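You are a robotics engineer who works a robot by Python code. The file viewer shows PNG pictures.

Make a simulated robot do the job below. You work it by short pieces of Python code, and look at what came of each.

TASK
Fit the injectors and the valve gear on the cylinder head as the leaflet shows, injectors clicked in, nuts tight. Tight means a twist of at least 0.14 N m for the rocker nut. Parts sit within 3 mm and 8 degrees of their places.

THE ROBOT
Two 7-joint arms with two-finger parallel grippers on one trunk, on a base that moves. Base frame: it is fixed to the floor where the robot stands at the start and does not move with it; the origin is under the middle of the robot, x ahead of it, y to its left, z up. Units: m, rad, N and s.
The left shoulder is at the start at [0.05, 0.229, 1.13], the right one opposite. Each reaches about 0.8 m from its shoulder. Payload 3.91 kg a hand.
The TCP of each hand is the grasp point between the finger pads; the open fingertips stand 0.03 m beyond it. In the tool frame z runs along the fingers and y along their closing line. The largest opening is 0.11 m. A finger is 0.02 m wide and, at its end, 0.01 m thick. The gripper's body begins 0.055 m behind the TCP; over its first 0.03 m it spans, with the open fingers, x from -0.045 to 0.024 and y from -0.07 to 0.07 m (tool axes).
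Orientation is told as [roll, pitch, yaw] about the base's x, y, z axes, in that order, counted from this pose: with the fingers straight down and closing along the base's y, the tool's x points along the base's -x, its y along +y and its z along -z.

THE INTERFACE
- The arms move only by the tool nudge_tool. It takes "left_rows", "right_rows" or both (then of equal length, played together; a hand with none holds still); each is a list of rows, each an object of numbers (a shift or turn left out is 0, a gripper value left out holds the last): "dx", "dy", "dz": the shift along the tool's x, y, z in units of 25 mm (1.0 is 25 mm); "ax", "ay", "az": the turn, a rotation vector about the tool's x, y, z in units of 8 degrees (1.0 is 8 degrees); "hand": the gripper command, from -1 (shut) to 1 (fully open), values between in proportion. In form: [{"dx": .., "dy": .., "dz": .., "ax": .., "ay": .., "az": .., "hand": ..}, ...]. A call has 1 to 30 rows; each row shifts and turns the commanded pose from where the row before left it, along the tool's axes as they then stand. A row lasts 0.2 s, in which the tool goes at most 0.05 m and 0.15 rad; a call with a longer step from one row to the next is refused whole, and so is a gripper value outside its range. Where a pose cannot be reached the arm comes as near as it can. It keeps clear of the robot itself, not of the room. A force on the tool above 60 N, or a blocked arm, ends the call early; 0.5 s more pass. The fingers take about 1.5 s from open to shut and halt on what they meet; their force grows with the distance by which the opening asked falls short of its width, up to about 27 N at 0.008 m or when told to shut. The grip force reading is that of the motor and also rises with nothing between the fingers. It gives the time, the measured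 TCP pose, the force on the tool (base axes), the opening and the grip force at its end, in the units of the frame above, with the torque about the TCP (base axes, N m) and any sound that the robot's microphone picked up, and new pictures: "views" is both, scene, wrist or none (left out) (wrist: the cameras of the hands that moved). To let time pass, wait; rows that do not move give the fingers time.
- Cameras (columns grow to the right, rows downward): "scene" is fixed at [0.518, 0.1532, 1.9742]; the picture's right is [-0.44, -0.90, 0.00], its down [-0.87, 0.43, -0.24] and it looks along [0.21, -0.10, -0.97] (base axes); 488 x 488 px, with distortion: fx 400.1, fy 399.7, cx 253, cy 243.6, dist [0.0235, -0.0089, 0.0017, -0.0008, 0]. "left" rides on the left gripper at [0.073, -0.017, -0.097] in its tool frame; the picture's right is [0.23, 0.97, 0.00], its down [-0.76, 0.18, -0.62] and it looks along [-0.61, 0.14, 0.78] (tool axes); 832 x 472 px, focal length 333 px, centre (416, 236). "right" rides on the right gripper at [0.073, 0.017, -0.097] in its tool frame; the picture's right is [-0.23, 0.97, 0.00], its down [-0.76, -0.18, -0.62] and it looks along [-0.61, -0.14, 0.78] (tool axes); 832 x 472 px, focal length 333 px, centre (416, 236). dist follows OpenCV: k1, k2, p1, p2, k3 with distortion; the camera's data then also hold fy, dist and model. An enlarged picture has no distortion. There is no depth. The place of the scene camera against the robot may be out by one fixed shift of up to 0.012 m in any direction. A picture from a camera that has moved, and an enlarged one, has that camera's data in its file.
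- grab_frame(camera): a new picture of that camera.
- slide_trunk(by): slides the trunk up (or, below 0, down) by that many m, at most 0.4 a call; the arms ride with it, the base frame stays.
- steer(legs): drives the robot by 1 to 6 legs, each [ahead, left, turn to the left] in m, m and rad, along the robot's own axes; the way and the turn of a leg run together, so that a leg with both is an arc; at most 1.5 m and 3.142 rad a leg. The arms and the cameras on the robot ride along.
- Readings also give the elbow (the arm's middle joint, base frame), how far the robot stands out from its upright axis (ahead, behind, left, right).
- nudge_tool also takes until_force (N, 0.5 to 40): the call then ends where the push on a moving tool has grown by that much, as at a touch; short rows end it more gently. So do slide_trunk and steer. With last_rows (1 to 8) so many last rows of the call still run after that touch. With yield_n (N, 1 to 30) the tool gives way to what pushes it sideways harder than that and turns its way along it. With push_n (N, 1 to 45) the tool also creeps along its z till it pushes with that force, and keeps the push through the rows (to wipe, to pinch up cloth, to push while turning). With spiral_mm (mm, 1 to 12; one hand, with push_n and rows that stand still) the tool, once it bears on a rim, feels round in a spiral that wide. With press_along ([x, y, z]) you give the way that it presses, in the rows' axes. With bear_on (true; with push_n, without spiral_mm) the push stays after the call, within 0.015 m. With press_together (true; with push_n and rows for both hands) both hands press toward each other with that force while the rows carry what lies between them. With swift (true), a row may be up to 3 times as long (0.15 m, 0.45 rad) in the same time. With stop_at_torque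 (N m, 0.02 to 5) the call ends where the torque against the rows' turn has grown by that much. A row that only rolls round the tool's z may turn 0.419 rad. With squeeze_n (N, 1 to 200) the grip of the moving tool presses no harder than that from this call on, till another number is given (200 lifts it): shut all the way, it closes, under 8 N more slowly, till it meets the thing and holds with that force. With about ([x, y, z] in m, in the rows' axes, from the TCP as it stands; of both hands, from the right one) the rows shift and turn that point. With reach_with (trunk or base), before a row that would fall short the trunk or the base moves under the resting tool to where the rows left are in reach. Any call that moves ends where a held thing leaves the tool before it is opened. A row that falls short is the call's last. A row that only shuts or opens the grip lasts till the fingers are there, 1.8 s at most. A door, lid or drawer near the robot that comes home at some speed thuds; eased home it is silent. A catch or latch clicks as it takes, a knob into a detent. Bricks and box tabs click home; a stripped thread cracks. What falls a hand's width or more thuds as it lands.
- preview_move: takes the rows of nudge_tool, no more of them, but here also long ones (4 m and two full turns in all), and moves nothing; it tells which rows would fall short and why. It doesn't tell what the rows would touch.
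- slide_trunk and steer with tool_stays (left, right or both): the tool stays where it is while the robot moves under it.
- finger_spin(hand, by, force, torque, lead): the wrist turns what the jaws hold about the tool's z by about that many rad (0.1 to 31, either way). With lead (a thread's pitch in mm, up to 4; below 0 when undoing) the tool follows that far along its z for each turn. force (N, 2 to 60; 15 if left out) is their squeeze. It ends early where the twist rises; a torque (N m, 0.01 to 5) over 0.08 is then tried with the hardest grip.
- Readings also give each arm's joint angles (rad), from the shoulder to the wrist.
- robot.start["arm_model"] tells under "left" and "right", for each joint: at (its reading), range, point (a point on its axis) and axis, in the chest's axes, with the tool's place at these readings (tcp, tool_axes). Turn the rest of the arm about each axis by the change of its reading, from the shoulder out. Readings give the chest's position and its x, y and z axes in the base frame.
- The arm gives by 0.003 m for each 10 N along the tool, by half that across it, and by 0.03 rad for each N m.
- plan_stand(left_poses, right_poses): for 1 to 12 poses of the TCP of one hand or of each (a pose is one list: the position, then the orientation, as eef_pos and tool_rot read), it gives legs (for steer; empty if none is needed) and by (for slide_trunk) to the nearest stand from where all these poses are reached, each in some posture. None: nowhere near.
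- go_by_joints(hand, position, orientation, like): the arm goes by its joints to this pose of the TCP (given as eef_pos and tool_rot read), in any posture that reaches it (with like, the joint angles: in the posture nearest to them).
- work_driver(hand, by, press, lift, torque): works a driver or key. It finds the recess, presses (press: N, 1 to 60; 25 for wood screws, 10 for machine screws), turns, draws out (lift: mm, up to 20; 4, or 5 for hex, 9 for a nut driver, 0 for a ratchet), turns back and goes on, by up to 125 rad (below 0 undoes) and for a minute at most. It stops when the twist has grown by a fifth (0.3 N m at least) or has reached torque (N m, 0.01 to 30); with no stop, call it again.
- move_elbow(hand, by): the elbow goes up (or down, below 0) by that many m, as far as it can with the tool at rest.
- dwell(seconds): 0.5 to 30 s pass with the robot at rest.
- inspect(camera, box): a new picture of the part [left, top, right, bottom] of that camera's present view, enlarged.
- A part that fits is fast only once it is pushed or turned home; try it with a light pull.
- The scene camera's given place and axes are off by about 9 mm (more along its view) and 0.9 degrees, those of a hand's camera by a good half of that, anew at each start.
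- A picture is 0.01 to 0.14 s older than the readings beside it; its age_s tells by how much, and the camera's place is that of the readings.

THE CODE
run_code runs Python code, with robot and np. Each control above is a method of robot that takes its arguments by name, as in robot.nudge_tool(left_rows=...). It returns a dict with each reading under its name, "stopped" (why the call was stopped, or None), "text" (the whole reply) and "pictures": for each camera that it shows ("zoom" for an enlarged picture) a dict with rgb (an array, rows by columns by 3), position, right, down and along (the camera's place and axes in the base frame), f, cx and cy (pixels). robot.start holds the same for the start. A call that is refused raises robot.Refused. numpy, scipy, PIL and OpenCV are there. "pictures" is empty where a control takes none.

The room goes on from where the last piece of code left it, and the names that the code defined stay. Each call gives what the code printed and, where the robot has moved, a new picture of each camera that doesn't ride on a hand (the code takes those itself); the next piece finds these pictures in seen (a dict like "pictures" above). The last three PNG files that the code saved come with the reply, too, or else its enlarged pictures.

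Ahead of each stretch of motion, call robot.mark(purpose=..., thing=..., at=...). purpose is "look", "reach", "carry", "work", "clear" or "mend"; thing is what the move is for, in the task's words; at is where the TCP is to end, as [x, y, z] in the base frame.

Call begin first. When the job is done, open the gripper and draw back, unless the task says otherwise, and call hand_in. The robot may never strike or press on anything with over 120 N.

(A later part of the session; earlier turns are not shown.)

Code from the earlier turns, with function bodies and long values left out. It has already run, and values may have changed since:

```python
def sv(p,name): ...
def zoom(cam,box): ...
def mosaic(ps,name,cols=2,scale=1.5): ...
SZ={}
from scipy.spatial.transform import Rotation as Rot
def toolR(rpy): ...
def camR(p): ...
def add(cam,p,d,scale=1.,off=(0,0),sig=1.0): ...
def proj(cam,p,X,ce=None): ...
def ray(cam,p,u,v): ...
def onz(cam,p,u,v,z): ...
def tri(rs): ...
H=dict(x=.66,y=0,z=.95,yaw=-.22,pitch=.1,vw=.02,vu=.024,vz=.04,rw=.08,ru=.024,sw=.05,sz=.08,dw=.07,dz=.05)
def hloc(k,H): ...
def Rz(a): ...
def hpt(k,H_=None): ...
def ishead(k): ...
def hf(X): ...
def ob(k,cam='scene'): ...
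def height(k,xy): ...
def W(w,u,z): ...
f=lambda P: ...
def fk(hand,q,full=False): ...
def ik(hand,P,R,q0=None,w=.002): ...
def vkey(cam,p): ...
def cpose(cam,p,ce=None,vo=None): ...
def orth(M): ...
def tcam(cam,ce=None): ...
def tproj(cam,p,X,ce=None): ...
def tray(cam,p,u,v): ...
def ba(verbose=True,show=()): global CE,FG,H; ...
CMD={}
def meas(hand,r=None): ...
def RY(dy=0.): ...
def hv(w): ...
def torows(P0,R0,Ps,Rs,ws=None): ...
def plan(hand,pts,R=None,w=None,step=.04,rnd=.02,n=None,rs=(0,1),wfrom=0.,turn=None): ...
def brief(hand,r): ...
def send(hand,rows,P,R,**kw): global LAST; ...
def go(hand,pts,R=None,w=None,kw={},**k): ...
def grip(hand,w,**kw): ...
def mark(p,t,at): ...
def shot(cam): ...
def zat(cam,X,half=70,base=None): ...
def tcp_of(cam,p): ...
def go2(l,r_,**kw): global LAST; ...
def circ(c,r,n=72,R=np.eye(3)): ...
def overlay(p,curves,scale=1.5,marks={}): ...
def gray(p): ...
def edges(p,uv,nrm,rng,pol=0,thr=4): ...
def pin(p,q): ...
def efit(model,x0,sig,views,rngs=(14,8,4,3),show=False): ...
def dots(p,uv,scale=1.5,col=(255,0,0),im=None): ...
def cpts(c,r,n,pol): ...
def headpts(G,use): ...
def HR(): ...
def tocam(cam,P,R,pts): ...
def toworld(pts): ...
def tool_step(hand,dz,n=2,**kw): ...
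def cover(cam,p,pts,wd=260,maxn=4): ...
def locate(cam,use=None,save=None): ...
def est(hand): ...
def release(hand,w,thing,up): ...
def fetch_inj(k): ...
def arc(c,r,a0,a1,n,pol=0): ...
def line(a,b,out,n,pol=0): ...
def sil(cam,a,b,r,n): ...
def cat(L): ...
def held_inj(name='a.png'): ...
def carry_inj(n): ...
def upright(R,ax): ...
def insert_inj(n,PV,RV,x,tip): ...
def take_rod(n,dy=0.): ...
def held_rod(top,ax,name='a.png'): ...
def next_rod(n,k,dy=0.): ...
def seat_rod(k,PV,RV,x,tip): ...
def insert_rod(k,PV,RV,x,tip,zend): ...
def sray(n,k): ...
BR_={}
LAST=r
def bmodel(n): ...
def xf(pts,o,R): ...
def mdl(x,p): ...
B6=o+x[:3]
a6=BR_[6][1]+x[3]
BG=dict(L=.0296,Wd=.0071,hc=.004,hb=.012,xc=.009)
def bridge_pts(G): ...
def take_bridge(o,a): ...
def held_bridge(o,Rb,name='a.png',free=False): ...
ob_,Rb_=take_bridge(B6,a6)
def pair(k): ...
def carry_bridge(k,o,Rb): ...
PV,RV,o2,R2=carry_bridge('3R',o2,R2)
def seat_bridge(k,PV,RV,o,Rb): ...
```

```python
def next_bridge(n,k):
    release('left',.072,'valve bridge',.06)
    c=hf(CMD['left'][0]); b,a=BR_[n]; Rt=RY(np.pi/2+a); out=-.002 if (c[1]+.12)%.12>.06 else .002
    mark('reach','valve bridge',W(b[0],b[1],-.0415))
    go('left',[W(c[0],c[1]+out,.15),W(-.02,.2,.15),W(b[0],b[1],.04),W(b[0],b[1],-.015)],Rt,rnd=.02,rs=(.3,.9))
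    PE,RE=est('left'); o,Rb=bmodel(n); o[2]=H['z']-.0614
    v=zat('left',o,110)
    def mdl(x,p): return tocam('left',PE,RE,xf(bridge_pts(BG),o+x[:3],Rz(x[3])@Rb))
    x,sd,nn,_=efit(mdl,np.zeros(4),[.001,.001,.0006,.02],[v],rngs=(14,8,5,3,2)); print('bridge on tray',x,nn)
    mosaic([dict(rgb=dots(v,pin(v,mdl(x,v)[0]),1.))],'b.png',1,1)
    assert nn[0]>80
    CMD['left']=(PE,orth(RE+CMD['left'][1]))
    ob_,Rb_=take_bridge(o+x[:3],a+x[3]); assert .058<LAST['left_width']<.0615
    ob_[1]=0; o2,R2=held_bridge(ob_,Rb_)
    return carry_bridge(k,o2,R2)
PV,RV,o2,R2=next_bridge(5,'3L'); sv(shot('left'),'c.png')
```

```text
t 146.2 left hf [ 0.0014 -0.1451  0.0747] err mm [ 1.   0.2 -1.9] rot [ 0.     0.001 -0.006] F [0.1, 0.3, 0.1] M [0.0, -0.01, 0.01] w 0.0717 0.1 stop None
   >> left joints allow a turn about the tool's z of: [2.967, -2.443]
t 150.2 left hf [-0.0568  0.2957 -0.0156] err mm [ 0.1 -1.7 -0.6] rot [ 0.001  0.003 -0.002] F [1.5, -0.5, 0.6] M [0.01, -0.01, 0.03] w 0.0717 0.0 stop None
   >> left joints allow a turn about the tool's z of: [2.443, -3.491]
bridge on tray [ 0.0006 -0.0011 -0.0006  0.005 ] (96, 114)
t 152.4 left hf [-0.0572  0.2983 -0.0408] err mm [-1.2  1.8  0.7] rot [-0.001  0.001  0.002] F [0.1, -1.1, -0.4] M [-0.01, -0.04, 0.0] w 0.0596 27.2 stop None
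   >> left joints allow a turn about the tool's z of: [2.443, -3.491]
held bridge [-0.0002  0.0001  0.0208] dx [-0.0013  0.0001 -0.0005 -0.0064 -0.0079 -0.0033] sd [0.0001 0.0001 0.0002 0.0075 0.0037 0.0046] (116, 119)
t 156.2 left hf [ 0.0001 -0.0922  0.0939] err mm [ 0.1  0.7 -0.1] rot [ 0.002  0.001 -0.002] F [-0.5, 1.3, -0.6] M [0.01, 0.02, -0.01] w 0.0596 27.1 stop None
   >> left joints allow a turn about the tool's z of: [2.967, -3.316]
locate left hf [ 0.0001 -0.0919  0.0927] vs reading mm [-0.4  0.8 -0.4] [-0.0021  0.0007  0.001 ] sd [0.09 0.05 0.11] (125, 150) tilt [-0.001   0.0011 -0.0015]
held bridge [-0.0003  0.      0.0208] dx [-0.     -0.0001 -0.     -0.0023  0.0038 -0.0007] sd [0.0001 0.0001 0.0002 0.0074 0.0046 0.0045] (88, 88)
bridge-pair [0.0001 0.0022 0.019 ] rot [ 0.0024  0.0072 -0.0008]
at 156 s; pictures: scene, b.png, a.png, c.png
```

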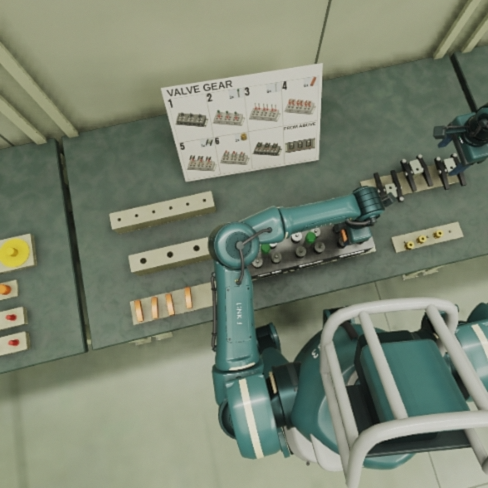

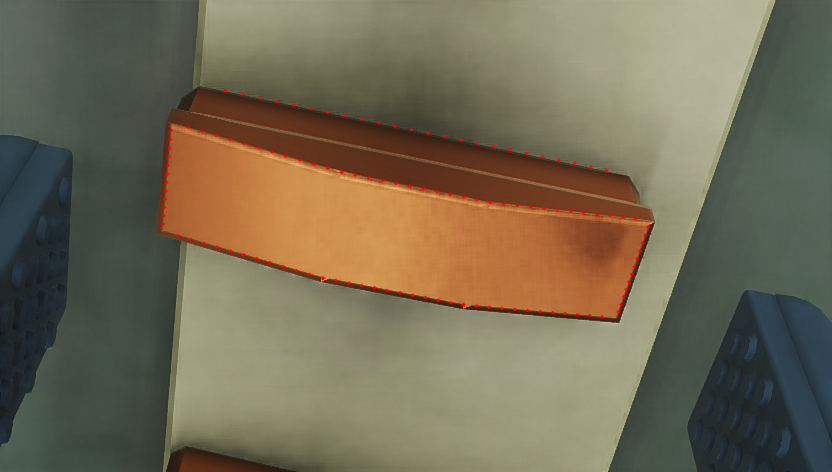

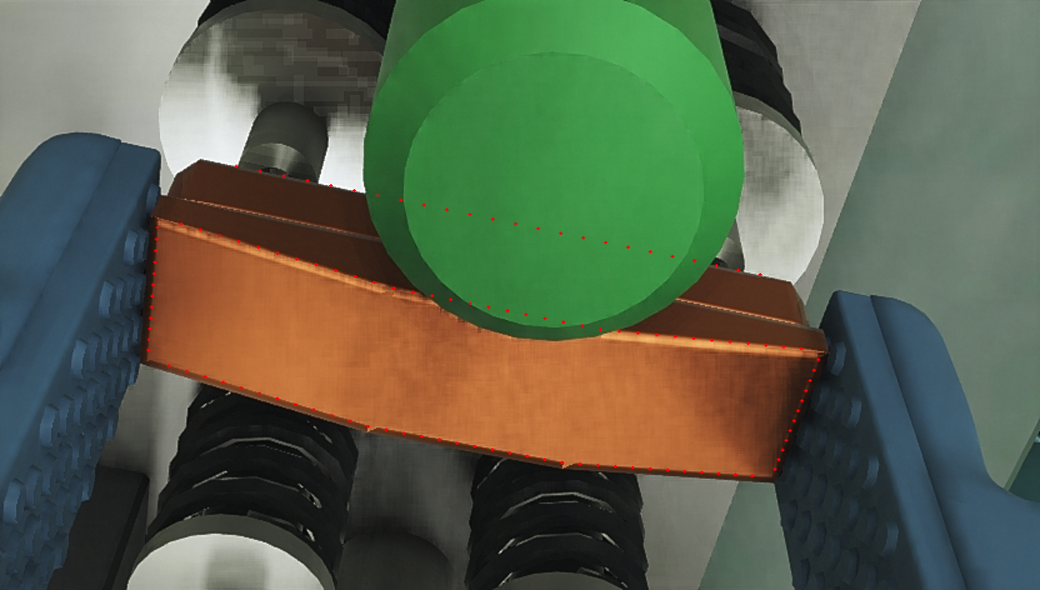

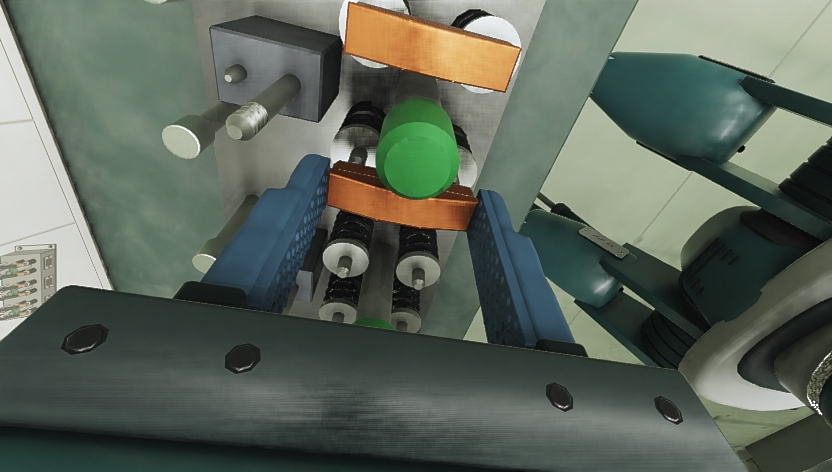

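```python
d=seat_bridge('3L',PV,RV,o2,R2)
assert d[2]<.0045 and np.abs(d[:2]).max()<.002
PV,RV,o2,R2=next_bridge(4,'2R')
```

```text
t 158.8 left hf [-0.0001 -0.0938  0.0768] err mm [-0.1  0.3  3.1] rot [ 0.003 -0.001 -0.001] F [-0.8, -0.2, 0.0] M [0.0, 0.01, 0.0] w 0.0596 27.3 stop stopped in row 9 (left hand): the force on the tool changed by as much as was asked; the commanded pose now lies on the row's line, as far along as the tool got
   >> left joints allow a turn about the tool's z of: [2.967, -3.316]
   >> stopped in row 9 (left hand): the force on the tool changed by as much as was asked; the commanded pose now lies on the row's line, as far along as the tool got
locate left hf [-0.0003 -0.0937  0.0765] vs reading mm [ 0.2  1.6 -0.2] [-0.002   0.0001  0.0009] sd [0.06 0.04 0.09] (106, 128) tilt [ 0.0006  0.0006 -0.001 ]
held bridge [-0.0002  0.      0.0207] dx [ 0.      0.     -0.0001 -0.0006  0.0019 -0.0003] sd [0.0001 0.0001 0.0002 0.0075 0.0059 0.0047] (59, 59)
3L bridge-pair [-0.0004  0.0004  0.0028] rot [ 0.0009  0.0086 -0.0007]
t 159.3 left hf [ 0.     -0.0938  0.0768] err mm [ 0.3 -0.1  0.4] rot [ 0.003 -0.001 -0.001] F [0.9, -0.3, -0.2] M [-0.03, -0.01, -0.03] w 0.0716 0.1 stop None
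   >> left joints allow a turn about the tool's z of: [2.967, -3.316]
t 163.6 left hf [-0.0586  0.3567 -0.0145] err mm [-0.4 -0.4  0.5] rot [ 0.004  0.003 -0.002] F [0.6, -0.6, -0.9] M [-0.01, 0.02, 0.01] w 0.0716 0.1 stop None
   >> left joints allow a turn about the tool's z of: [2.094, -3.84]
bridge on tray [ 0.0002 -0.0009 -0.0009  0.0019] (93, 115)
t 165.7 left hf [-0.0581  0.3567 -0.0411] err mm [-0.3  0.5  0.4] rot [0.003 0.002 0.006] F [0.0, -0.8, 0.9] M [-0.03, 0.0, -0.02] w 0.0602 27.0 stop None
   >> left joints allow a turn about the tool's z of: [2.094, -3.84]
held bridge [-0.0004  0.0001  0.0209] dx [-0.0002  0.0001 -0.0005 -0.0054 -0.0095 -0.0061] sd [0.0001 0.0001 0.0002 0.0075 0.0037 0.0045] (115, 120)
t 169.5 left hf [-0.0009 -0.0271  0.0938] err mm [-0.9  0.9 -0.2] rot [0.003 0.    0.001] F [0.7, -0.2, -1.4] M [0.04, 0.0, -0.02] w 0.0602 26.3 stop None
   >> left joints allow a turn about the tool's z of: [2.967, -3.665]
locate left hf [-0.     -0.0271  0.0922] vs reading mm [-0.2  0.8 -0.8] [-0.0021  0.0003  0.0008] sd [0.08 0.06 0.12] (155, 178) tilt [0.0005 0.0011 0.0016]
held bridge [-0.0004  0.      0.0209] dx [-0.     -0.0001 -0.     -0.0011 -0.0008  0.0007] sd [0.0001 0.0001 0.0002 0.0075 0.0038 0.0046] (103, 107)
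bridge-pair [-0.0001 -0.0007  0.0183] rot [0.0082 0.0049 0.0009]
at 170 s; pictures: scene, b.png, a.png
```

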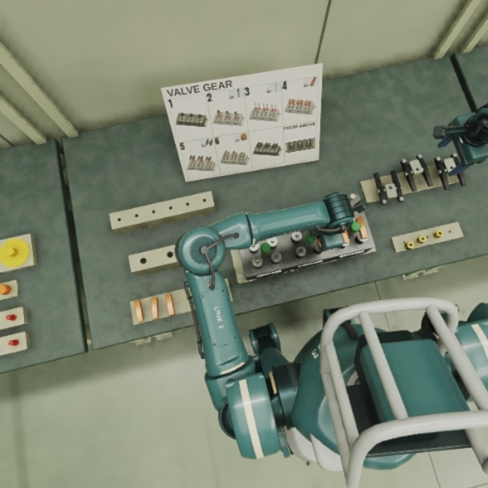

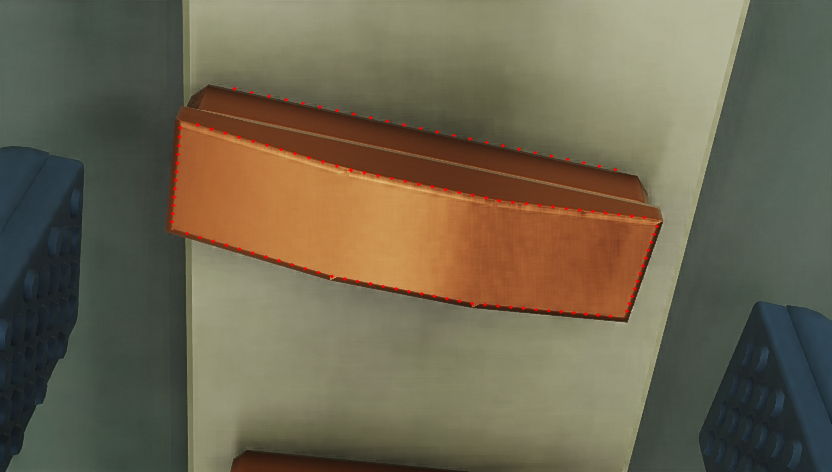

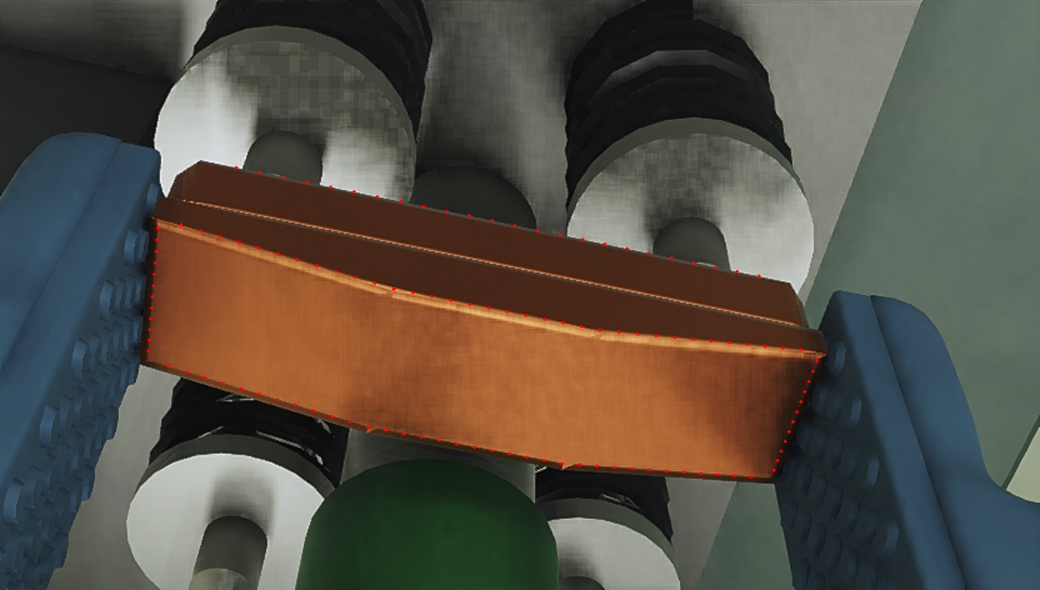

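```python
d=seat_bridge('2R',PV,RV,o2,R2)
assert d[2]<.0045 and np.abs(d[:2]).max()<.002
PV,RV,o2,R2=next_bridge(3,'2L')
```

```text
t 172.0 left hf [ 0.0012 -0.0259  0.0769] err mm [1.2 0.5 3.1] rot [ 0.003 -0.001  0.   ] F [-0.2, 0.5, 0.1] M [-0.02, 0.03, -0.01] w 0.0602 27.0 stop stopped in row 9 (left hand): the force on the tool changed by as much as was asked; the commanded pose now lies on the row's line, as far along as the tool got
   >> left joints allow a turn about the tool's z of: [2.967, -3.665]
   >> stopped in row 9 (left hand): the force on the tool changed by as much as was asked; the commanded pose now lies on the row's line, as far along as the tool got
locate left hf [ 0.0005 -0.0258  0.0765] vs reading mm [-0.9  1.6 -0.3] [-0.0002  0.0002  0.0009] sd [0.07 0.06 0.1 ] (97, 124) tilt [ 0.0021 -0.0002  0.0014]
held bridge [-0.0004  0.      0.0209] dx [ 0.      0.     -0.     -0.0006  0.0019 -0.0004] sd [0.0001 0.0001 0.0002 0.0074 0.0036 0.0045] (107, 111)
2R bridge-pair [0.0004 0.0006 0.0027] rot [0.0084 0.0058 0.0018]
t 172.6 left hf [ 0.0012 -0.0259  0.0769] err mm [ 0.7 -0.1  0.4] rot [ 0.003 -0.001  0.   ] F [0.8, -0.9, -0.3] M [0.02, 0.0, -0.03] w 0.0717 0.0 stop None
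   >> left joints allow a turn about the tool's z of: [2.967, -3.665]
t 176.3 left hf [-0.0635  0.4106 -0.0141] err mm [ 1.4 -0.4  0.9] rot [0.004 0.002 0.001] F [0.4, -0.5, -0.2] M [0.0, -0.02, -0.01] w 0.0717 0.1 stop None
   >> left joints allow a turn about the tool's z of: [1.92, -3.84]
bridge on tray [ 0.0011 -0.0006 -0.0002  0.0023] (98, 115)
t 178.5 left hf [-0.065   0.4114 -0.0399] err mm [-1.3  0.7  1.6] rot [-0.001 -0.006  0.001] F [-0.3, -0.2, -0.9] M [-0.04, 0.0, 0.03] w 0.0599 26.8 stop None
   >> left joints allow a turn about the tool's z of: [1.92, -3.84]
held bridge [-0.0004  0.      0.0211] dx [ 0.0004  0.     -0.0002 -0.0061 -0.0091 -0.0035] sd [0.0001 0.0001 0.0002 0.0075 0.0036 0.0045] (116, 120)
t 182.1 left hf [-0.0016  0.0269  0.0946] err mm [-1.6 -0.1  0.6] rot [-0.002 -0.008  0.005] F [0.6, 0.2, -2.0] M [0.02, -0.03, -0.02] w 0.0599 26.8 stop None
   >> left joints allow a turn about the tool's z of: [2.967, -3.665]
locate left hf [-0.0014  0.0275  0.0946] vs reading mm [-0.1  1.3 -0.4] [-0.0029  0.0011  0.0007] sd [0.09 0.06 0.1 ] (143, 169) tilt [-0.0044 -0.0057  0.0046]
held bridge [-0.0004  0.      0.0211] dx [ 0.0001 -0.     -0.0001 -0.0018  0.004   0.0002] sd [0.0001 0.0001 0.0002 0.0075 0.0048 0.0046] (90, 92)
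bridge-pair [-0.0012  0.0018  0.0206] rot [0.0019 0.0066 0.0044]
at 182 s; pictures: scene, b.png, a.png
```

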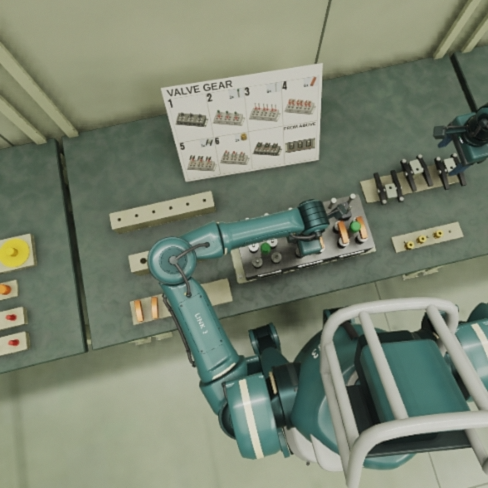

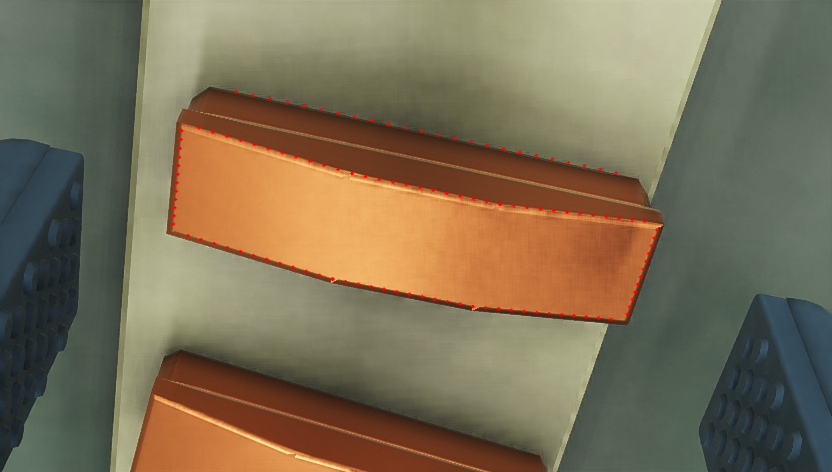

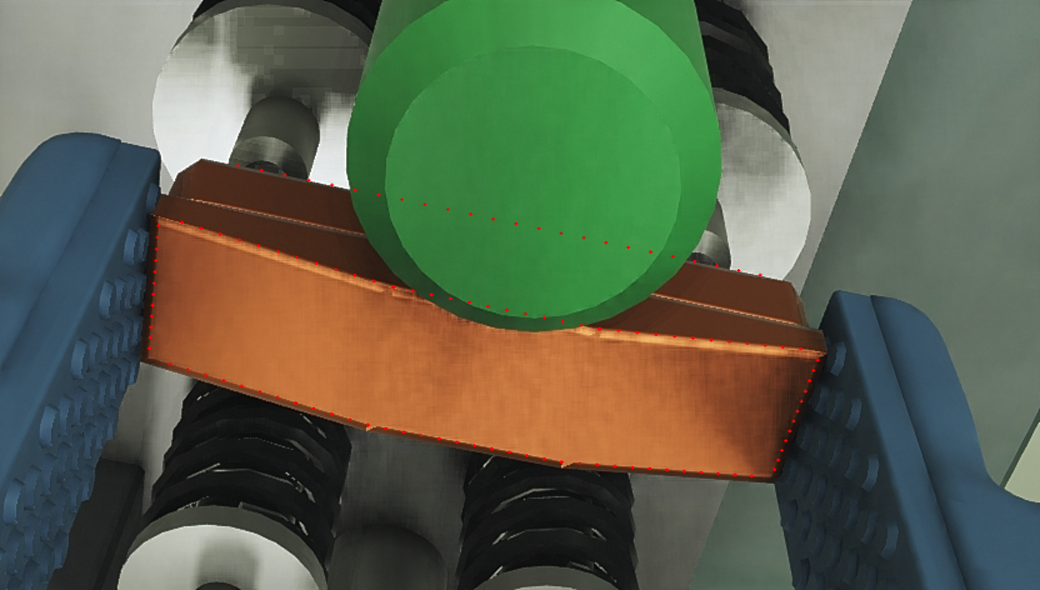

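```python
d=seat_bridge('2L',PV,RV,o2,R2)
assert d[2]<.0045 and np.abs(d[:2]).max()<.002
PV,RV,o2,R2=next_bridge(2,'1R')
```

```text
t 184.8 left hf [0.0014 0.0255 0.0765] err mm [ 1.5 -0.2  2.5] rot [ 0.003  0.001 -0.002] F [-0.9, -0.1, 0.2] M [0.0, 0.02, 0.0] w 0.0599 26.6 stop stopped in row 10 (left hand): the force on the tool changed by as much as was asked; the commanded pose now lies on the row's line, as far along as the tool got
   >> left joints allow a turn about the tool's z of: [2.967, -3.665]
   >> stopped in row 10 (left hand): the force on the tool changed by as much as was asked; the commanded pose now lies on the row's line, as far along as the tool got
locate left hf [0.0004 0.026  0.0767] vs reading mm [-0.7  1.3 -0.5] [-0.0015 -0.0003  0.0002] sd [0.07 0.05 0.1 ] (95, 118) tilt [ 0.0033 -0.0006 -0.0031]
held bridge [-0.0003  0.      0.021 ] dx [ 0.      0.     -0.     -0.0007  0.0032 -0.0009] sd [0.0001 0.0001 0.0002 0.0075 0.0057 0.0047] (59, 59)
2L bridge-pair [0.0005 0.0004 0.0027] rot [ 0.0021  0.0074 -0.0022]
t 185.4 left hf [0.001  0.0256 0.0764] err mm [ 0.6 -0.4 -0.2] rot [ 0.003  0.001 -0.002] F [-0.7, 0.9, 0.1] M [0.02, 0.03, -0.02] w 0.0716 0.1 stop None
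   >> left joints allow a turn about the tool's z of: [2.967, -3.665]
t 189.2 left hf [-0.0619  0.4542 -0.0137] err mm [ 1.7 -0.6  1.3] rot [ 0.004  0.004 -0.001] F [0.4, 0.1, -0.3] M [0.02, -0.02, 0.0] w 0.0716 0.1 stop None
   >> left joints allow a turn about the tool's z of: [1.745, -4.189]
bridge on tray [-0.0005 -0.0008 -0.0002  0.001 ] (97, 119)
t 191.3 left hf [-0.0636  0.4551 -0.0419] err mm [ 0.2  1.2 -0.4] rot [ 0.003  0.002 -0.002] F [-0.2, 0.0, 0.4] M [0.05, 0.0, 0.02] w 0.0599 27.2 stop None
   >> left joints allow a turn about the tool's z of: [1.745, -4.189]
held bridge [0.0001 0.0001 0.0201] dx [-0.0003  0.0001  0.0001 -0.0037 -0.009  -0.0013] sd [0.0001 0.0001 0.0002 0.0074 0.0037 0.0045] (115, 118)
t 195.0 left hf [-0.001   0.0927  0.0923] err mm [-1.   0.8 -1.7] rot [ 0.003  0.    -0.003] F [0.9, 0.2, -1.8] M [0.03, -0.02, -0.01] w 0.0599 27.1 stop None
   >> left joints allow a turn about the tool's z of: [2.793, -3.142]
locate left hf [-0.0017  0.0932  0.0923] vs reading mm [-0.3  1.8  0.3] [-0.0013  0.     -0.0003] sd [0.1  0.08 0.13] (89, 107) tilt [ 0.0009 -0.0002 -0.0055]
held bridge [0.0001 0.0001 0.0201] dx [ 0.     -0.      0.     -0.0014  0.0007  0.    ] sd [0.0001 0.0001 0.0002 0.0074 0.0037 0.0045] (106, 109)
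bridge-pair [-0.0017 -0.0008  0.0193] rot [ 0.0069  0.0015 -0.0055]
at 195 s; pictures: scene, b.png, a.png
```

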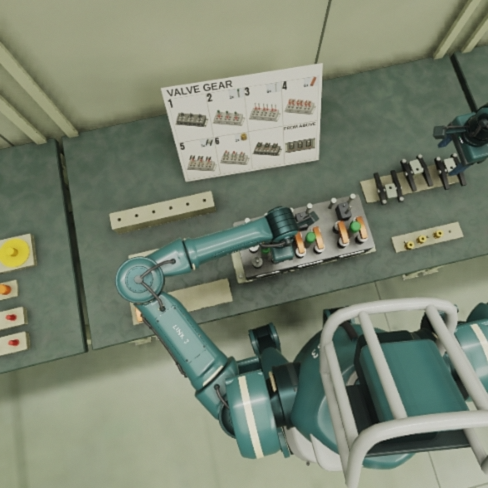

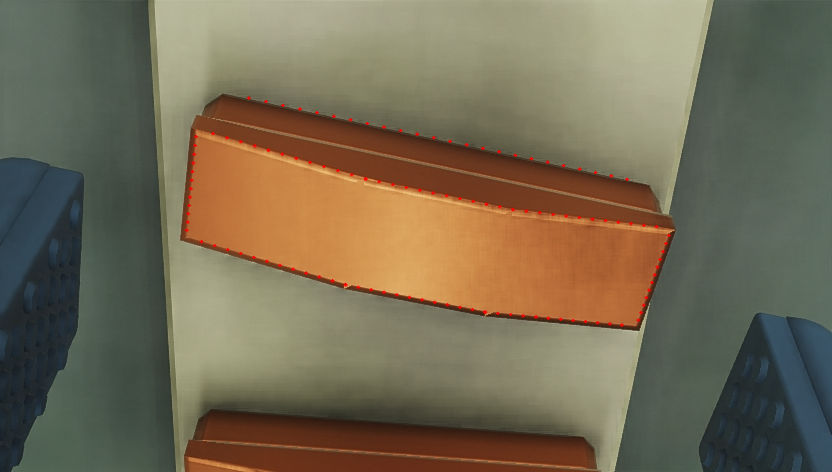

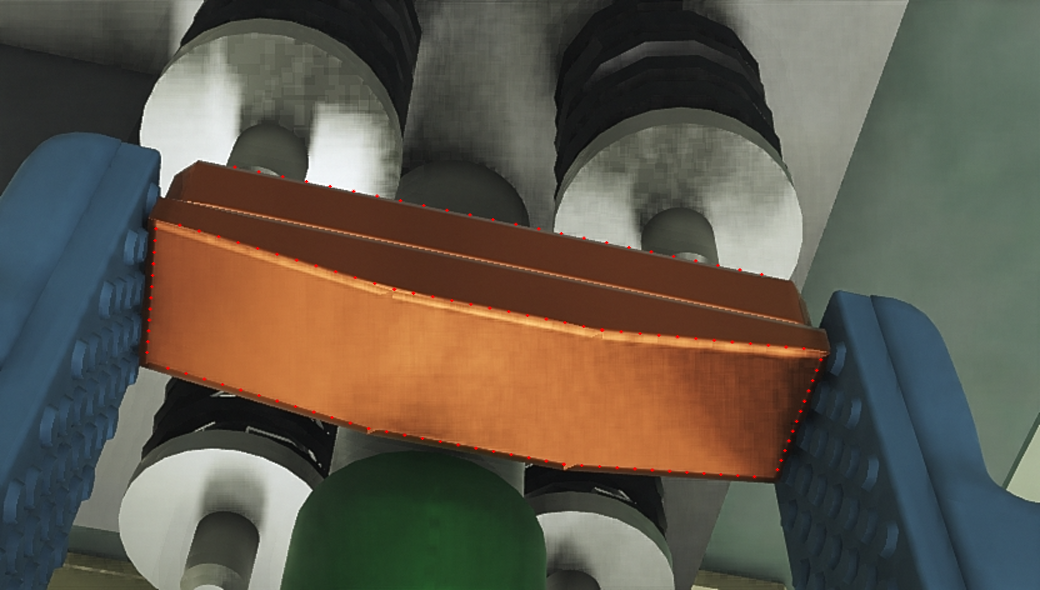

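```python
d=seat_bridge('1R',PV,RV,o2,R2)
assert d[2]<.0045 and np.abs(d[:2]).max()<.002
PV,RV,o2,R2=next_bridge(1,'1L')
```

```text
t 197.4 left hf [0.0008 0.0932 0.077 ] err mm [ 0.8 -0.8  4. ] rot [ 0.001 -0.001  0.004] F [-0.9, 0.0, 0.1] M [0.01, 0.08, 0.03] w 0.0599 26.5 stop stopped in row 9 (left hand): the force on the tool changed by as much as was asked; the commanded pose now lies on the row's line, as far along as the tool got
   >> left joints allow a turn about the tool's z of: [2.793, -3.142]
   >> stopped in row 9 (left hand): the force on the tool changed by as much as was asked; the commanded pose now lies on the row's line, as far along as the tool got
locate left hf [0.0002 0.0939 0.076 ] vs reading mm [-0.9  1.4 -1.1] [-0.0015 -0.0005  0.0005] sd [0.08 0.06 0.12] (64, 78) tilt [-0.0002 -0.0013  0.003 ]
held bridge [0.0001 0.     0.0201] dx [-0.     -0.      0.0001 -0.0012  0.0017 -0.0008] sd [0.0001 0.0001 0.0002 0.0074 0.0035 0.0045] (105, 107)
1R bridge-pair [ 0.0002 -0.0001  0.0029] rot [0.0053 0.0014 0.0038]
t 198.0 left hf [0.0008 0.0932 0.077 ] err mm [ 0.6 -0.7  1.1] rot [ 0.001 -0.001  0.004] F [0.4, -0.2, 0.0] M [0.01, -0.02, 0.02] w 0.0717 0.0 stop None
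   >> left joints allow a turn about the tool's z of: [2.793, -3.142]
t 201.7 left hf [-0.0629  0.4997 -0.0149] err mm [-0.9  0.1  0.1] rot [ 0.002 -0.001  0.001] F [-0.1, 1.6, 0.4] M [0.04, 0.01, -0.02] w 0.0717 0.2 stop None
   >> left joints allow a turn about the tool's z of: [1.571, -4.189]
bridge on tray [ 0.0007 -0.0003 -0.0006  0.0009] (94, 118)
t 204.2 left hf [-0.0616  0.4974 -0.0413] err mm [-0.3 -2.2  0.2] rot [ 0.001 -0.003  0.   ] F [0.4, 0.2, -0.1] M [0.02, -0.03, 0.03] w 0.0596 27.3 stop None
   >> left joints allow a turn about the tool's z of: [1.745, -4.189]
held bridge [-0.0011  0.0001  0.0206] dx [ 0.0012  0.0001 -0.0003 -0.0042 -0.0097 -0.0039] sd [0.0001 0.0001 0.0002 0.0074 0.0036 0.0045] (118, 120)
t 207.5 left hf [0.0005 0.1453 0.0945] err mm [ 0.5 -1.5  0.5] rot [-0.001  0.     0.007] F [0.7, 0.7, -1.3] M [0.0, 0.0, -0.02] w 0.0596 27.4 stop None
   >> left joints allow a turn about the tool's z of: [2.793, -3.491]
locate left hf [0.0006 0.1456 0.0942] vs reading mm [-0.8  1.2 -0.2] [-0.      0.0002 -0.0005] sd [0.11 0.08 0.17] (72, 85) tilt [-0.0023 -0.0001  0.0045]
held bridge [-0.0011  0.      0.0206] dx [ 0.0001 -0.     -0.0001 -0.0022  0.0058 -0.0008] sd [0.0001 0.0001 0.0002 0.0075 0.0053 0.0047] (91, 91)
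bridge-pair [0.0006 0.0008 0.0207] rot [-0.0006  0.0088  0.0053]
at 207 s; pictures: scene, b.png, a.png
```

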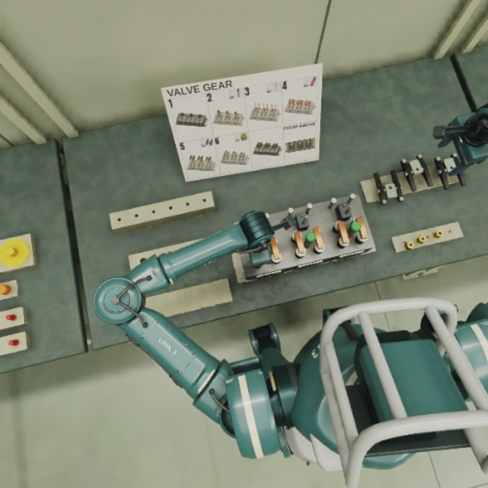

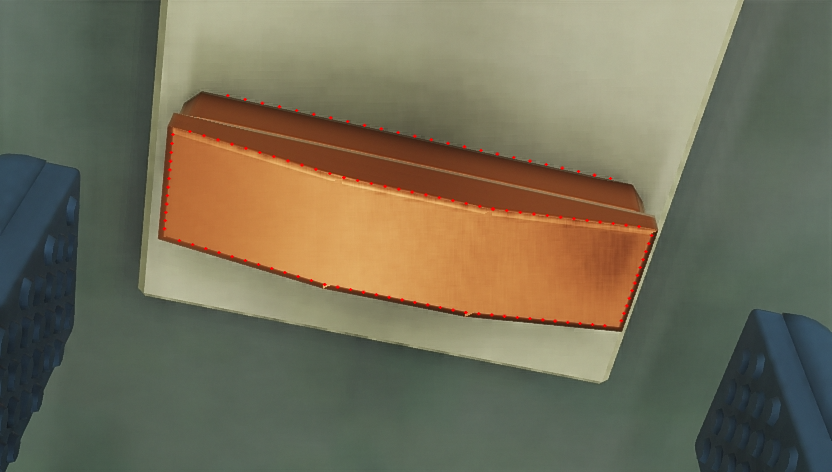

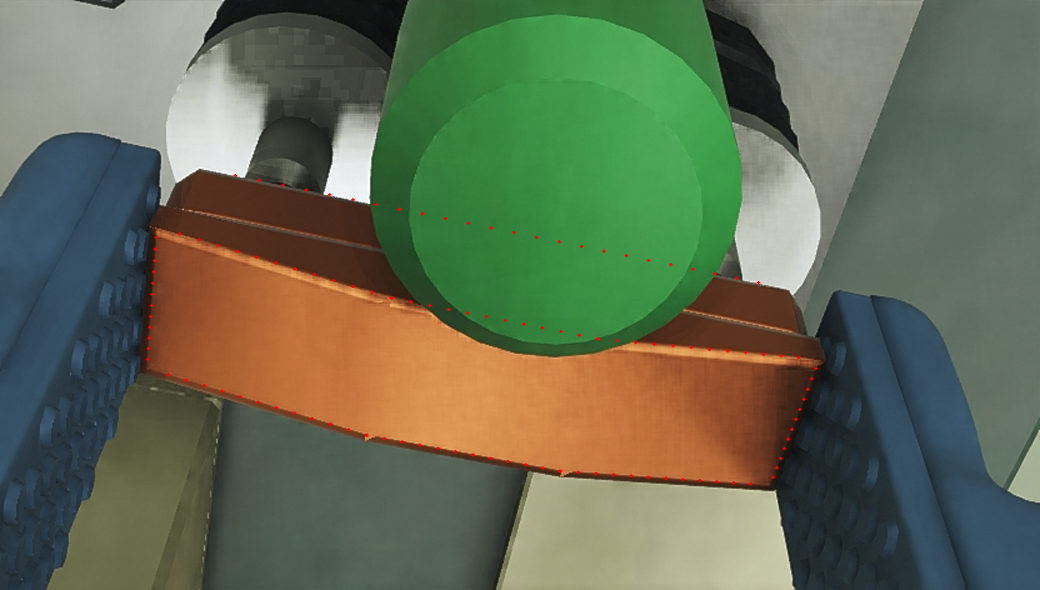

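```python
d=seat_bridge('1L',PV,RV,o2,R2)
assert d[2]<.0045 and np.abs(d[:2]).max()<.002
pr=shot('right'); sv(pr,'a.png')
RZ1=zoom('right',[350,0,600,142]); RZ2=zoom('right',[370,110,610,246]); RZ3=zoom('right',[150,0,400,185])
mosaic([RZ1,RZ2],'b.png',1,1.5); mosaic([RZ3],'c.png',1,1.5)
```

```text
t 209.9 left hf [-0.0002  0.144   0.0753] err mm [-0.2 -0.9  1.8] rot [-0.001 -0.001 -0.004] F [0.1, 1.1, 0.8] M [-0.01, 0.01, 0.02] w 0.0596 26.8 stop stopped in row 9 (left hand): the force on the tool changed by as much as was asked; the commanded pose now lies on the row's line, as far along as the tool got
   >> left joints allow a turn about the tool's z of: [2.793, -3.142]
   >> stopped in row 9 (left hand): the force on the tool changed by as much as was asked; the commanded pose now lies on the row's line, as far along as the tool got
locate left hf [0.     0.1431 0.0771] vs reading mm [-0.7 -0.7  1. ] [-0.0001  0.0003 -0.0002] sd [0.14 0.17 0.36] (13, 16) tilt [-0.0003 -0.0003 -0.0048]
held bridge [-0.0011  0.      0.0205] dx [-0.     -0.     -0.     -0.001   0.0026 -0.0009] sd [0.0001 0.0001 0.0002 0.0076 0.0059 0.0048] (60, 61)
1L bridge-pair [ 0.     -0.0017  0.0036] rot [-0.0034  0.0095 -0.0039]
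at 210 s; pictures: scene, a.png, b.png, c.png
```

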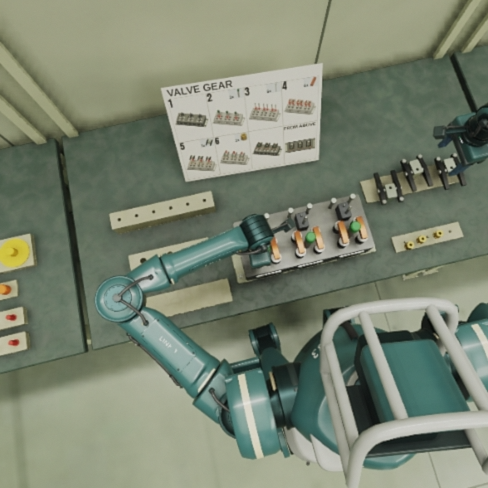

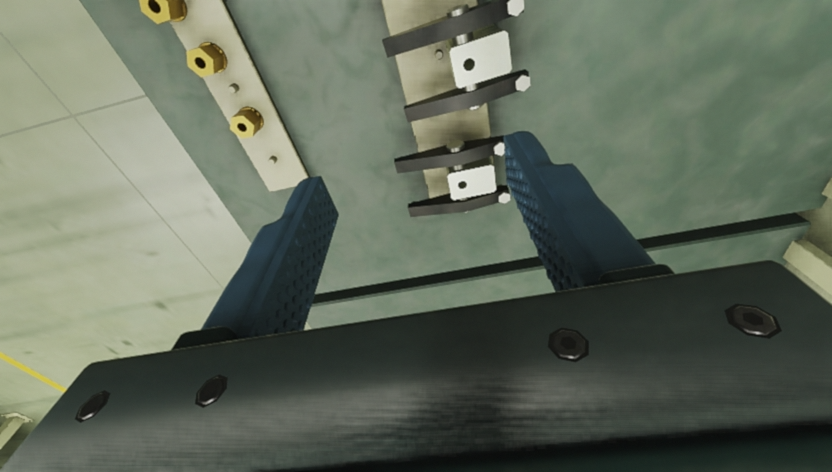

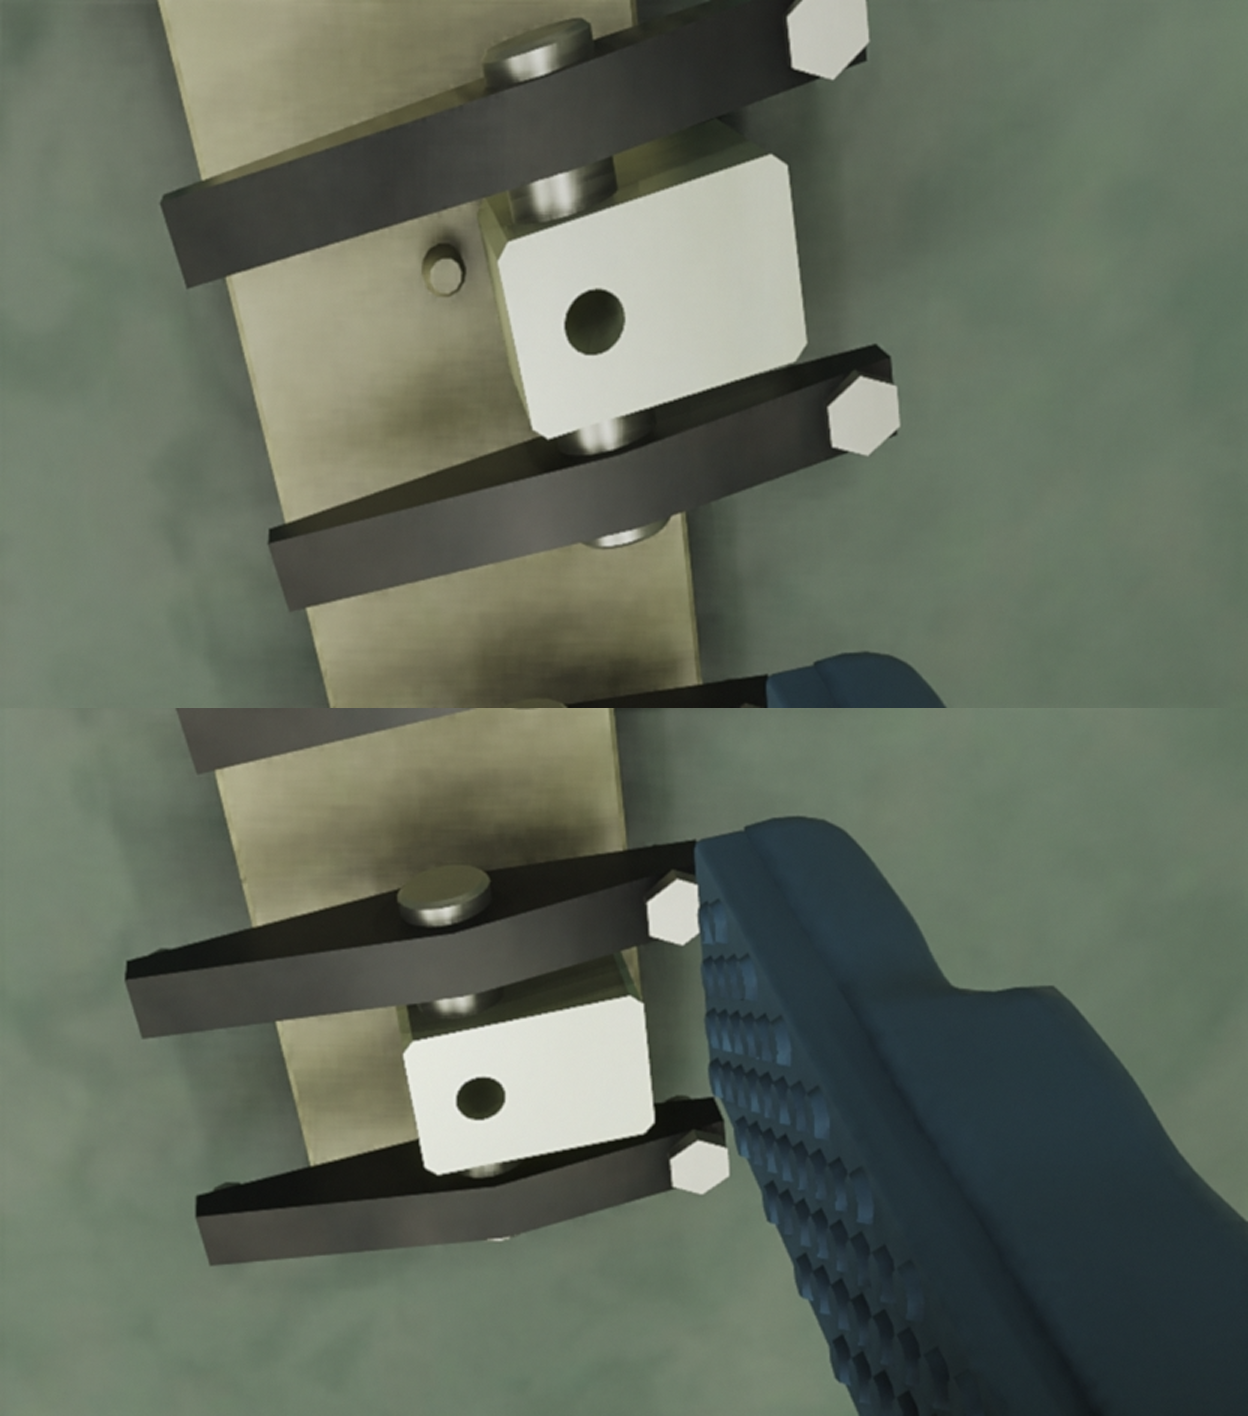

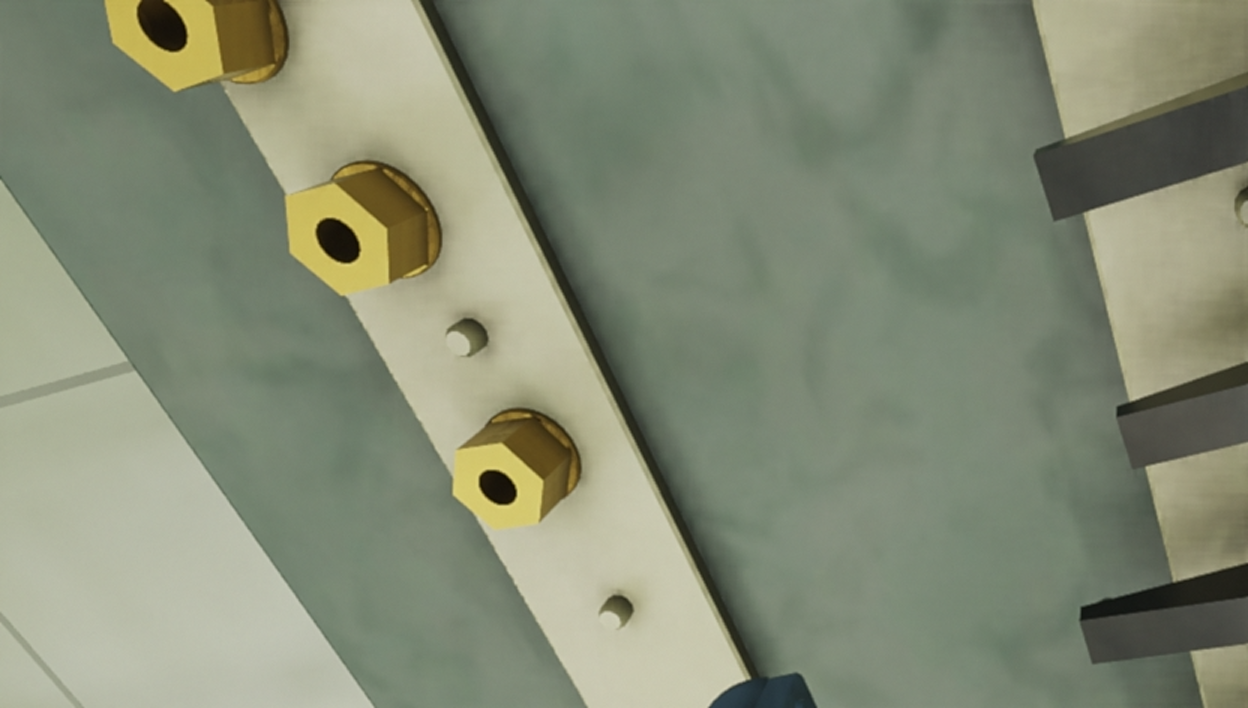

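```python
SZ['k1']=zoom('scene',[362,140,443,221]); SZ['k2']=zoom('scene',[395,135,476,216]); SZ['n']=zoom('scene',[385,200,466,281])
mosaic([SZ['k1']],'a.png',1,2); mosaic([SZ['k2']],'b.png',1,2); mosaic([SZ['n']],'c.png',1,2)
```

```text
at 210 s; pictures: a.png, b.png, c.png
```

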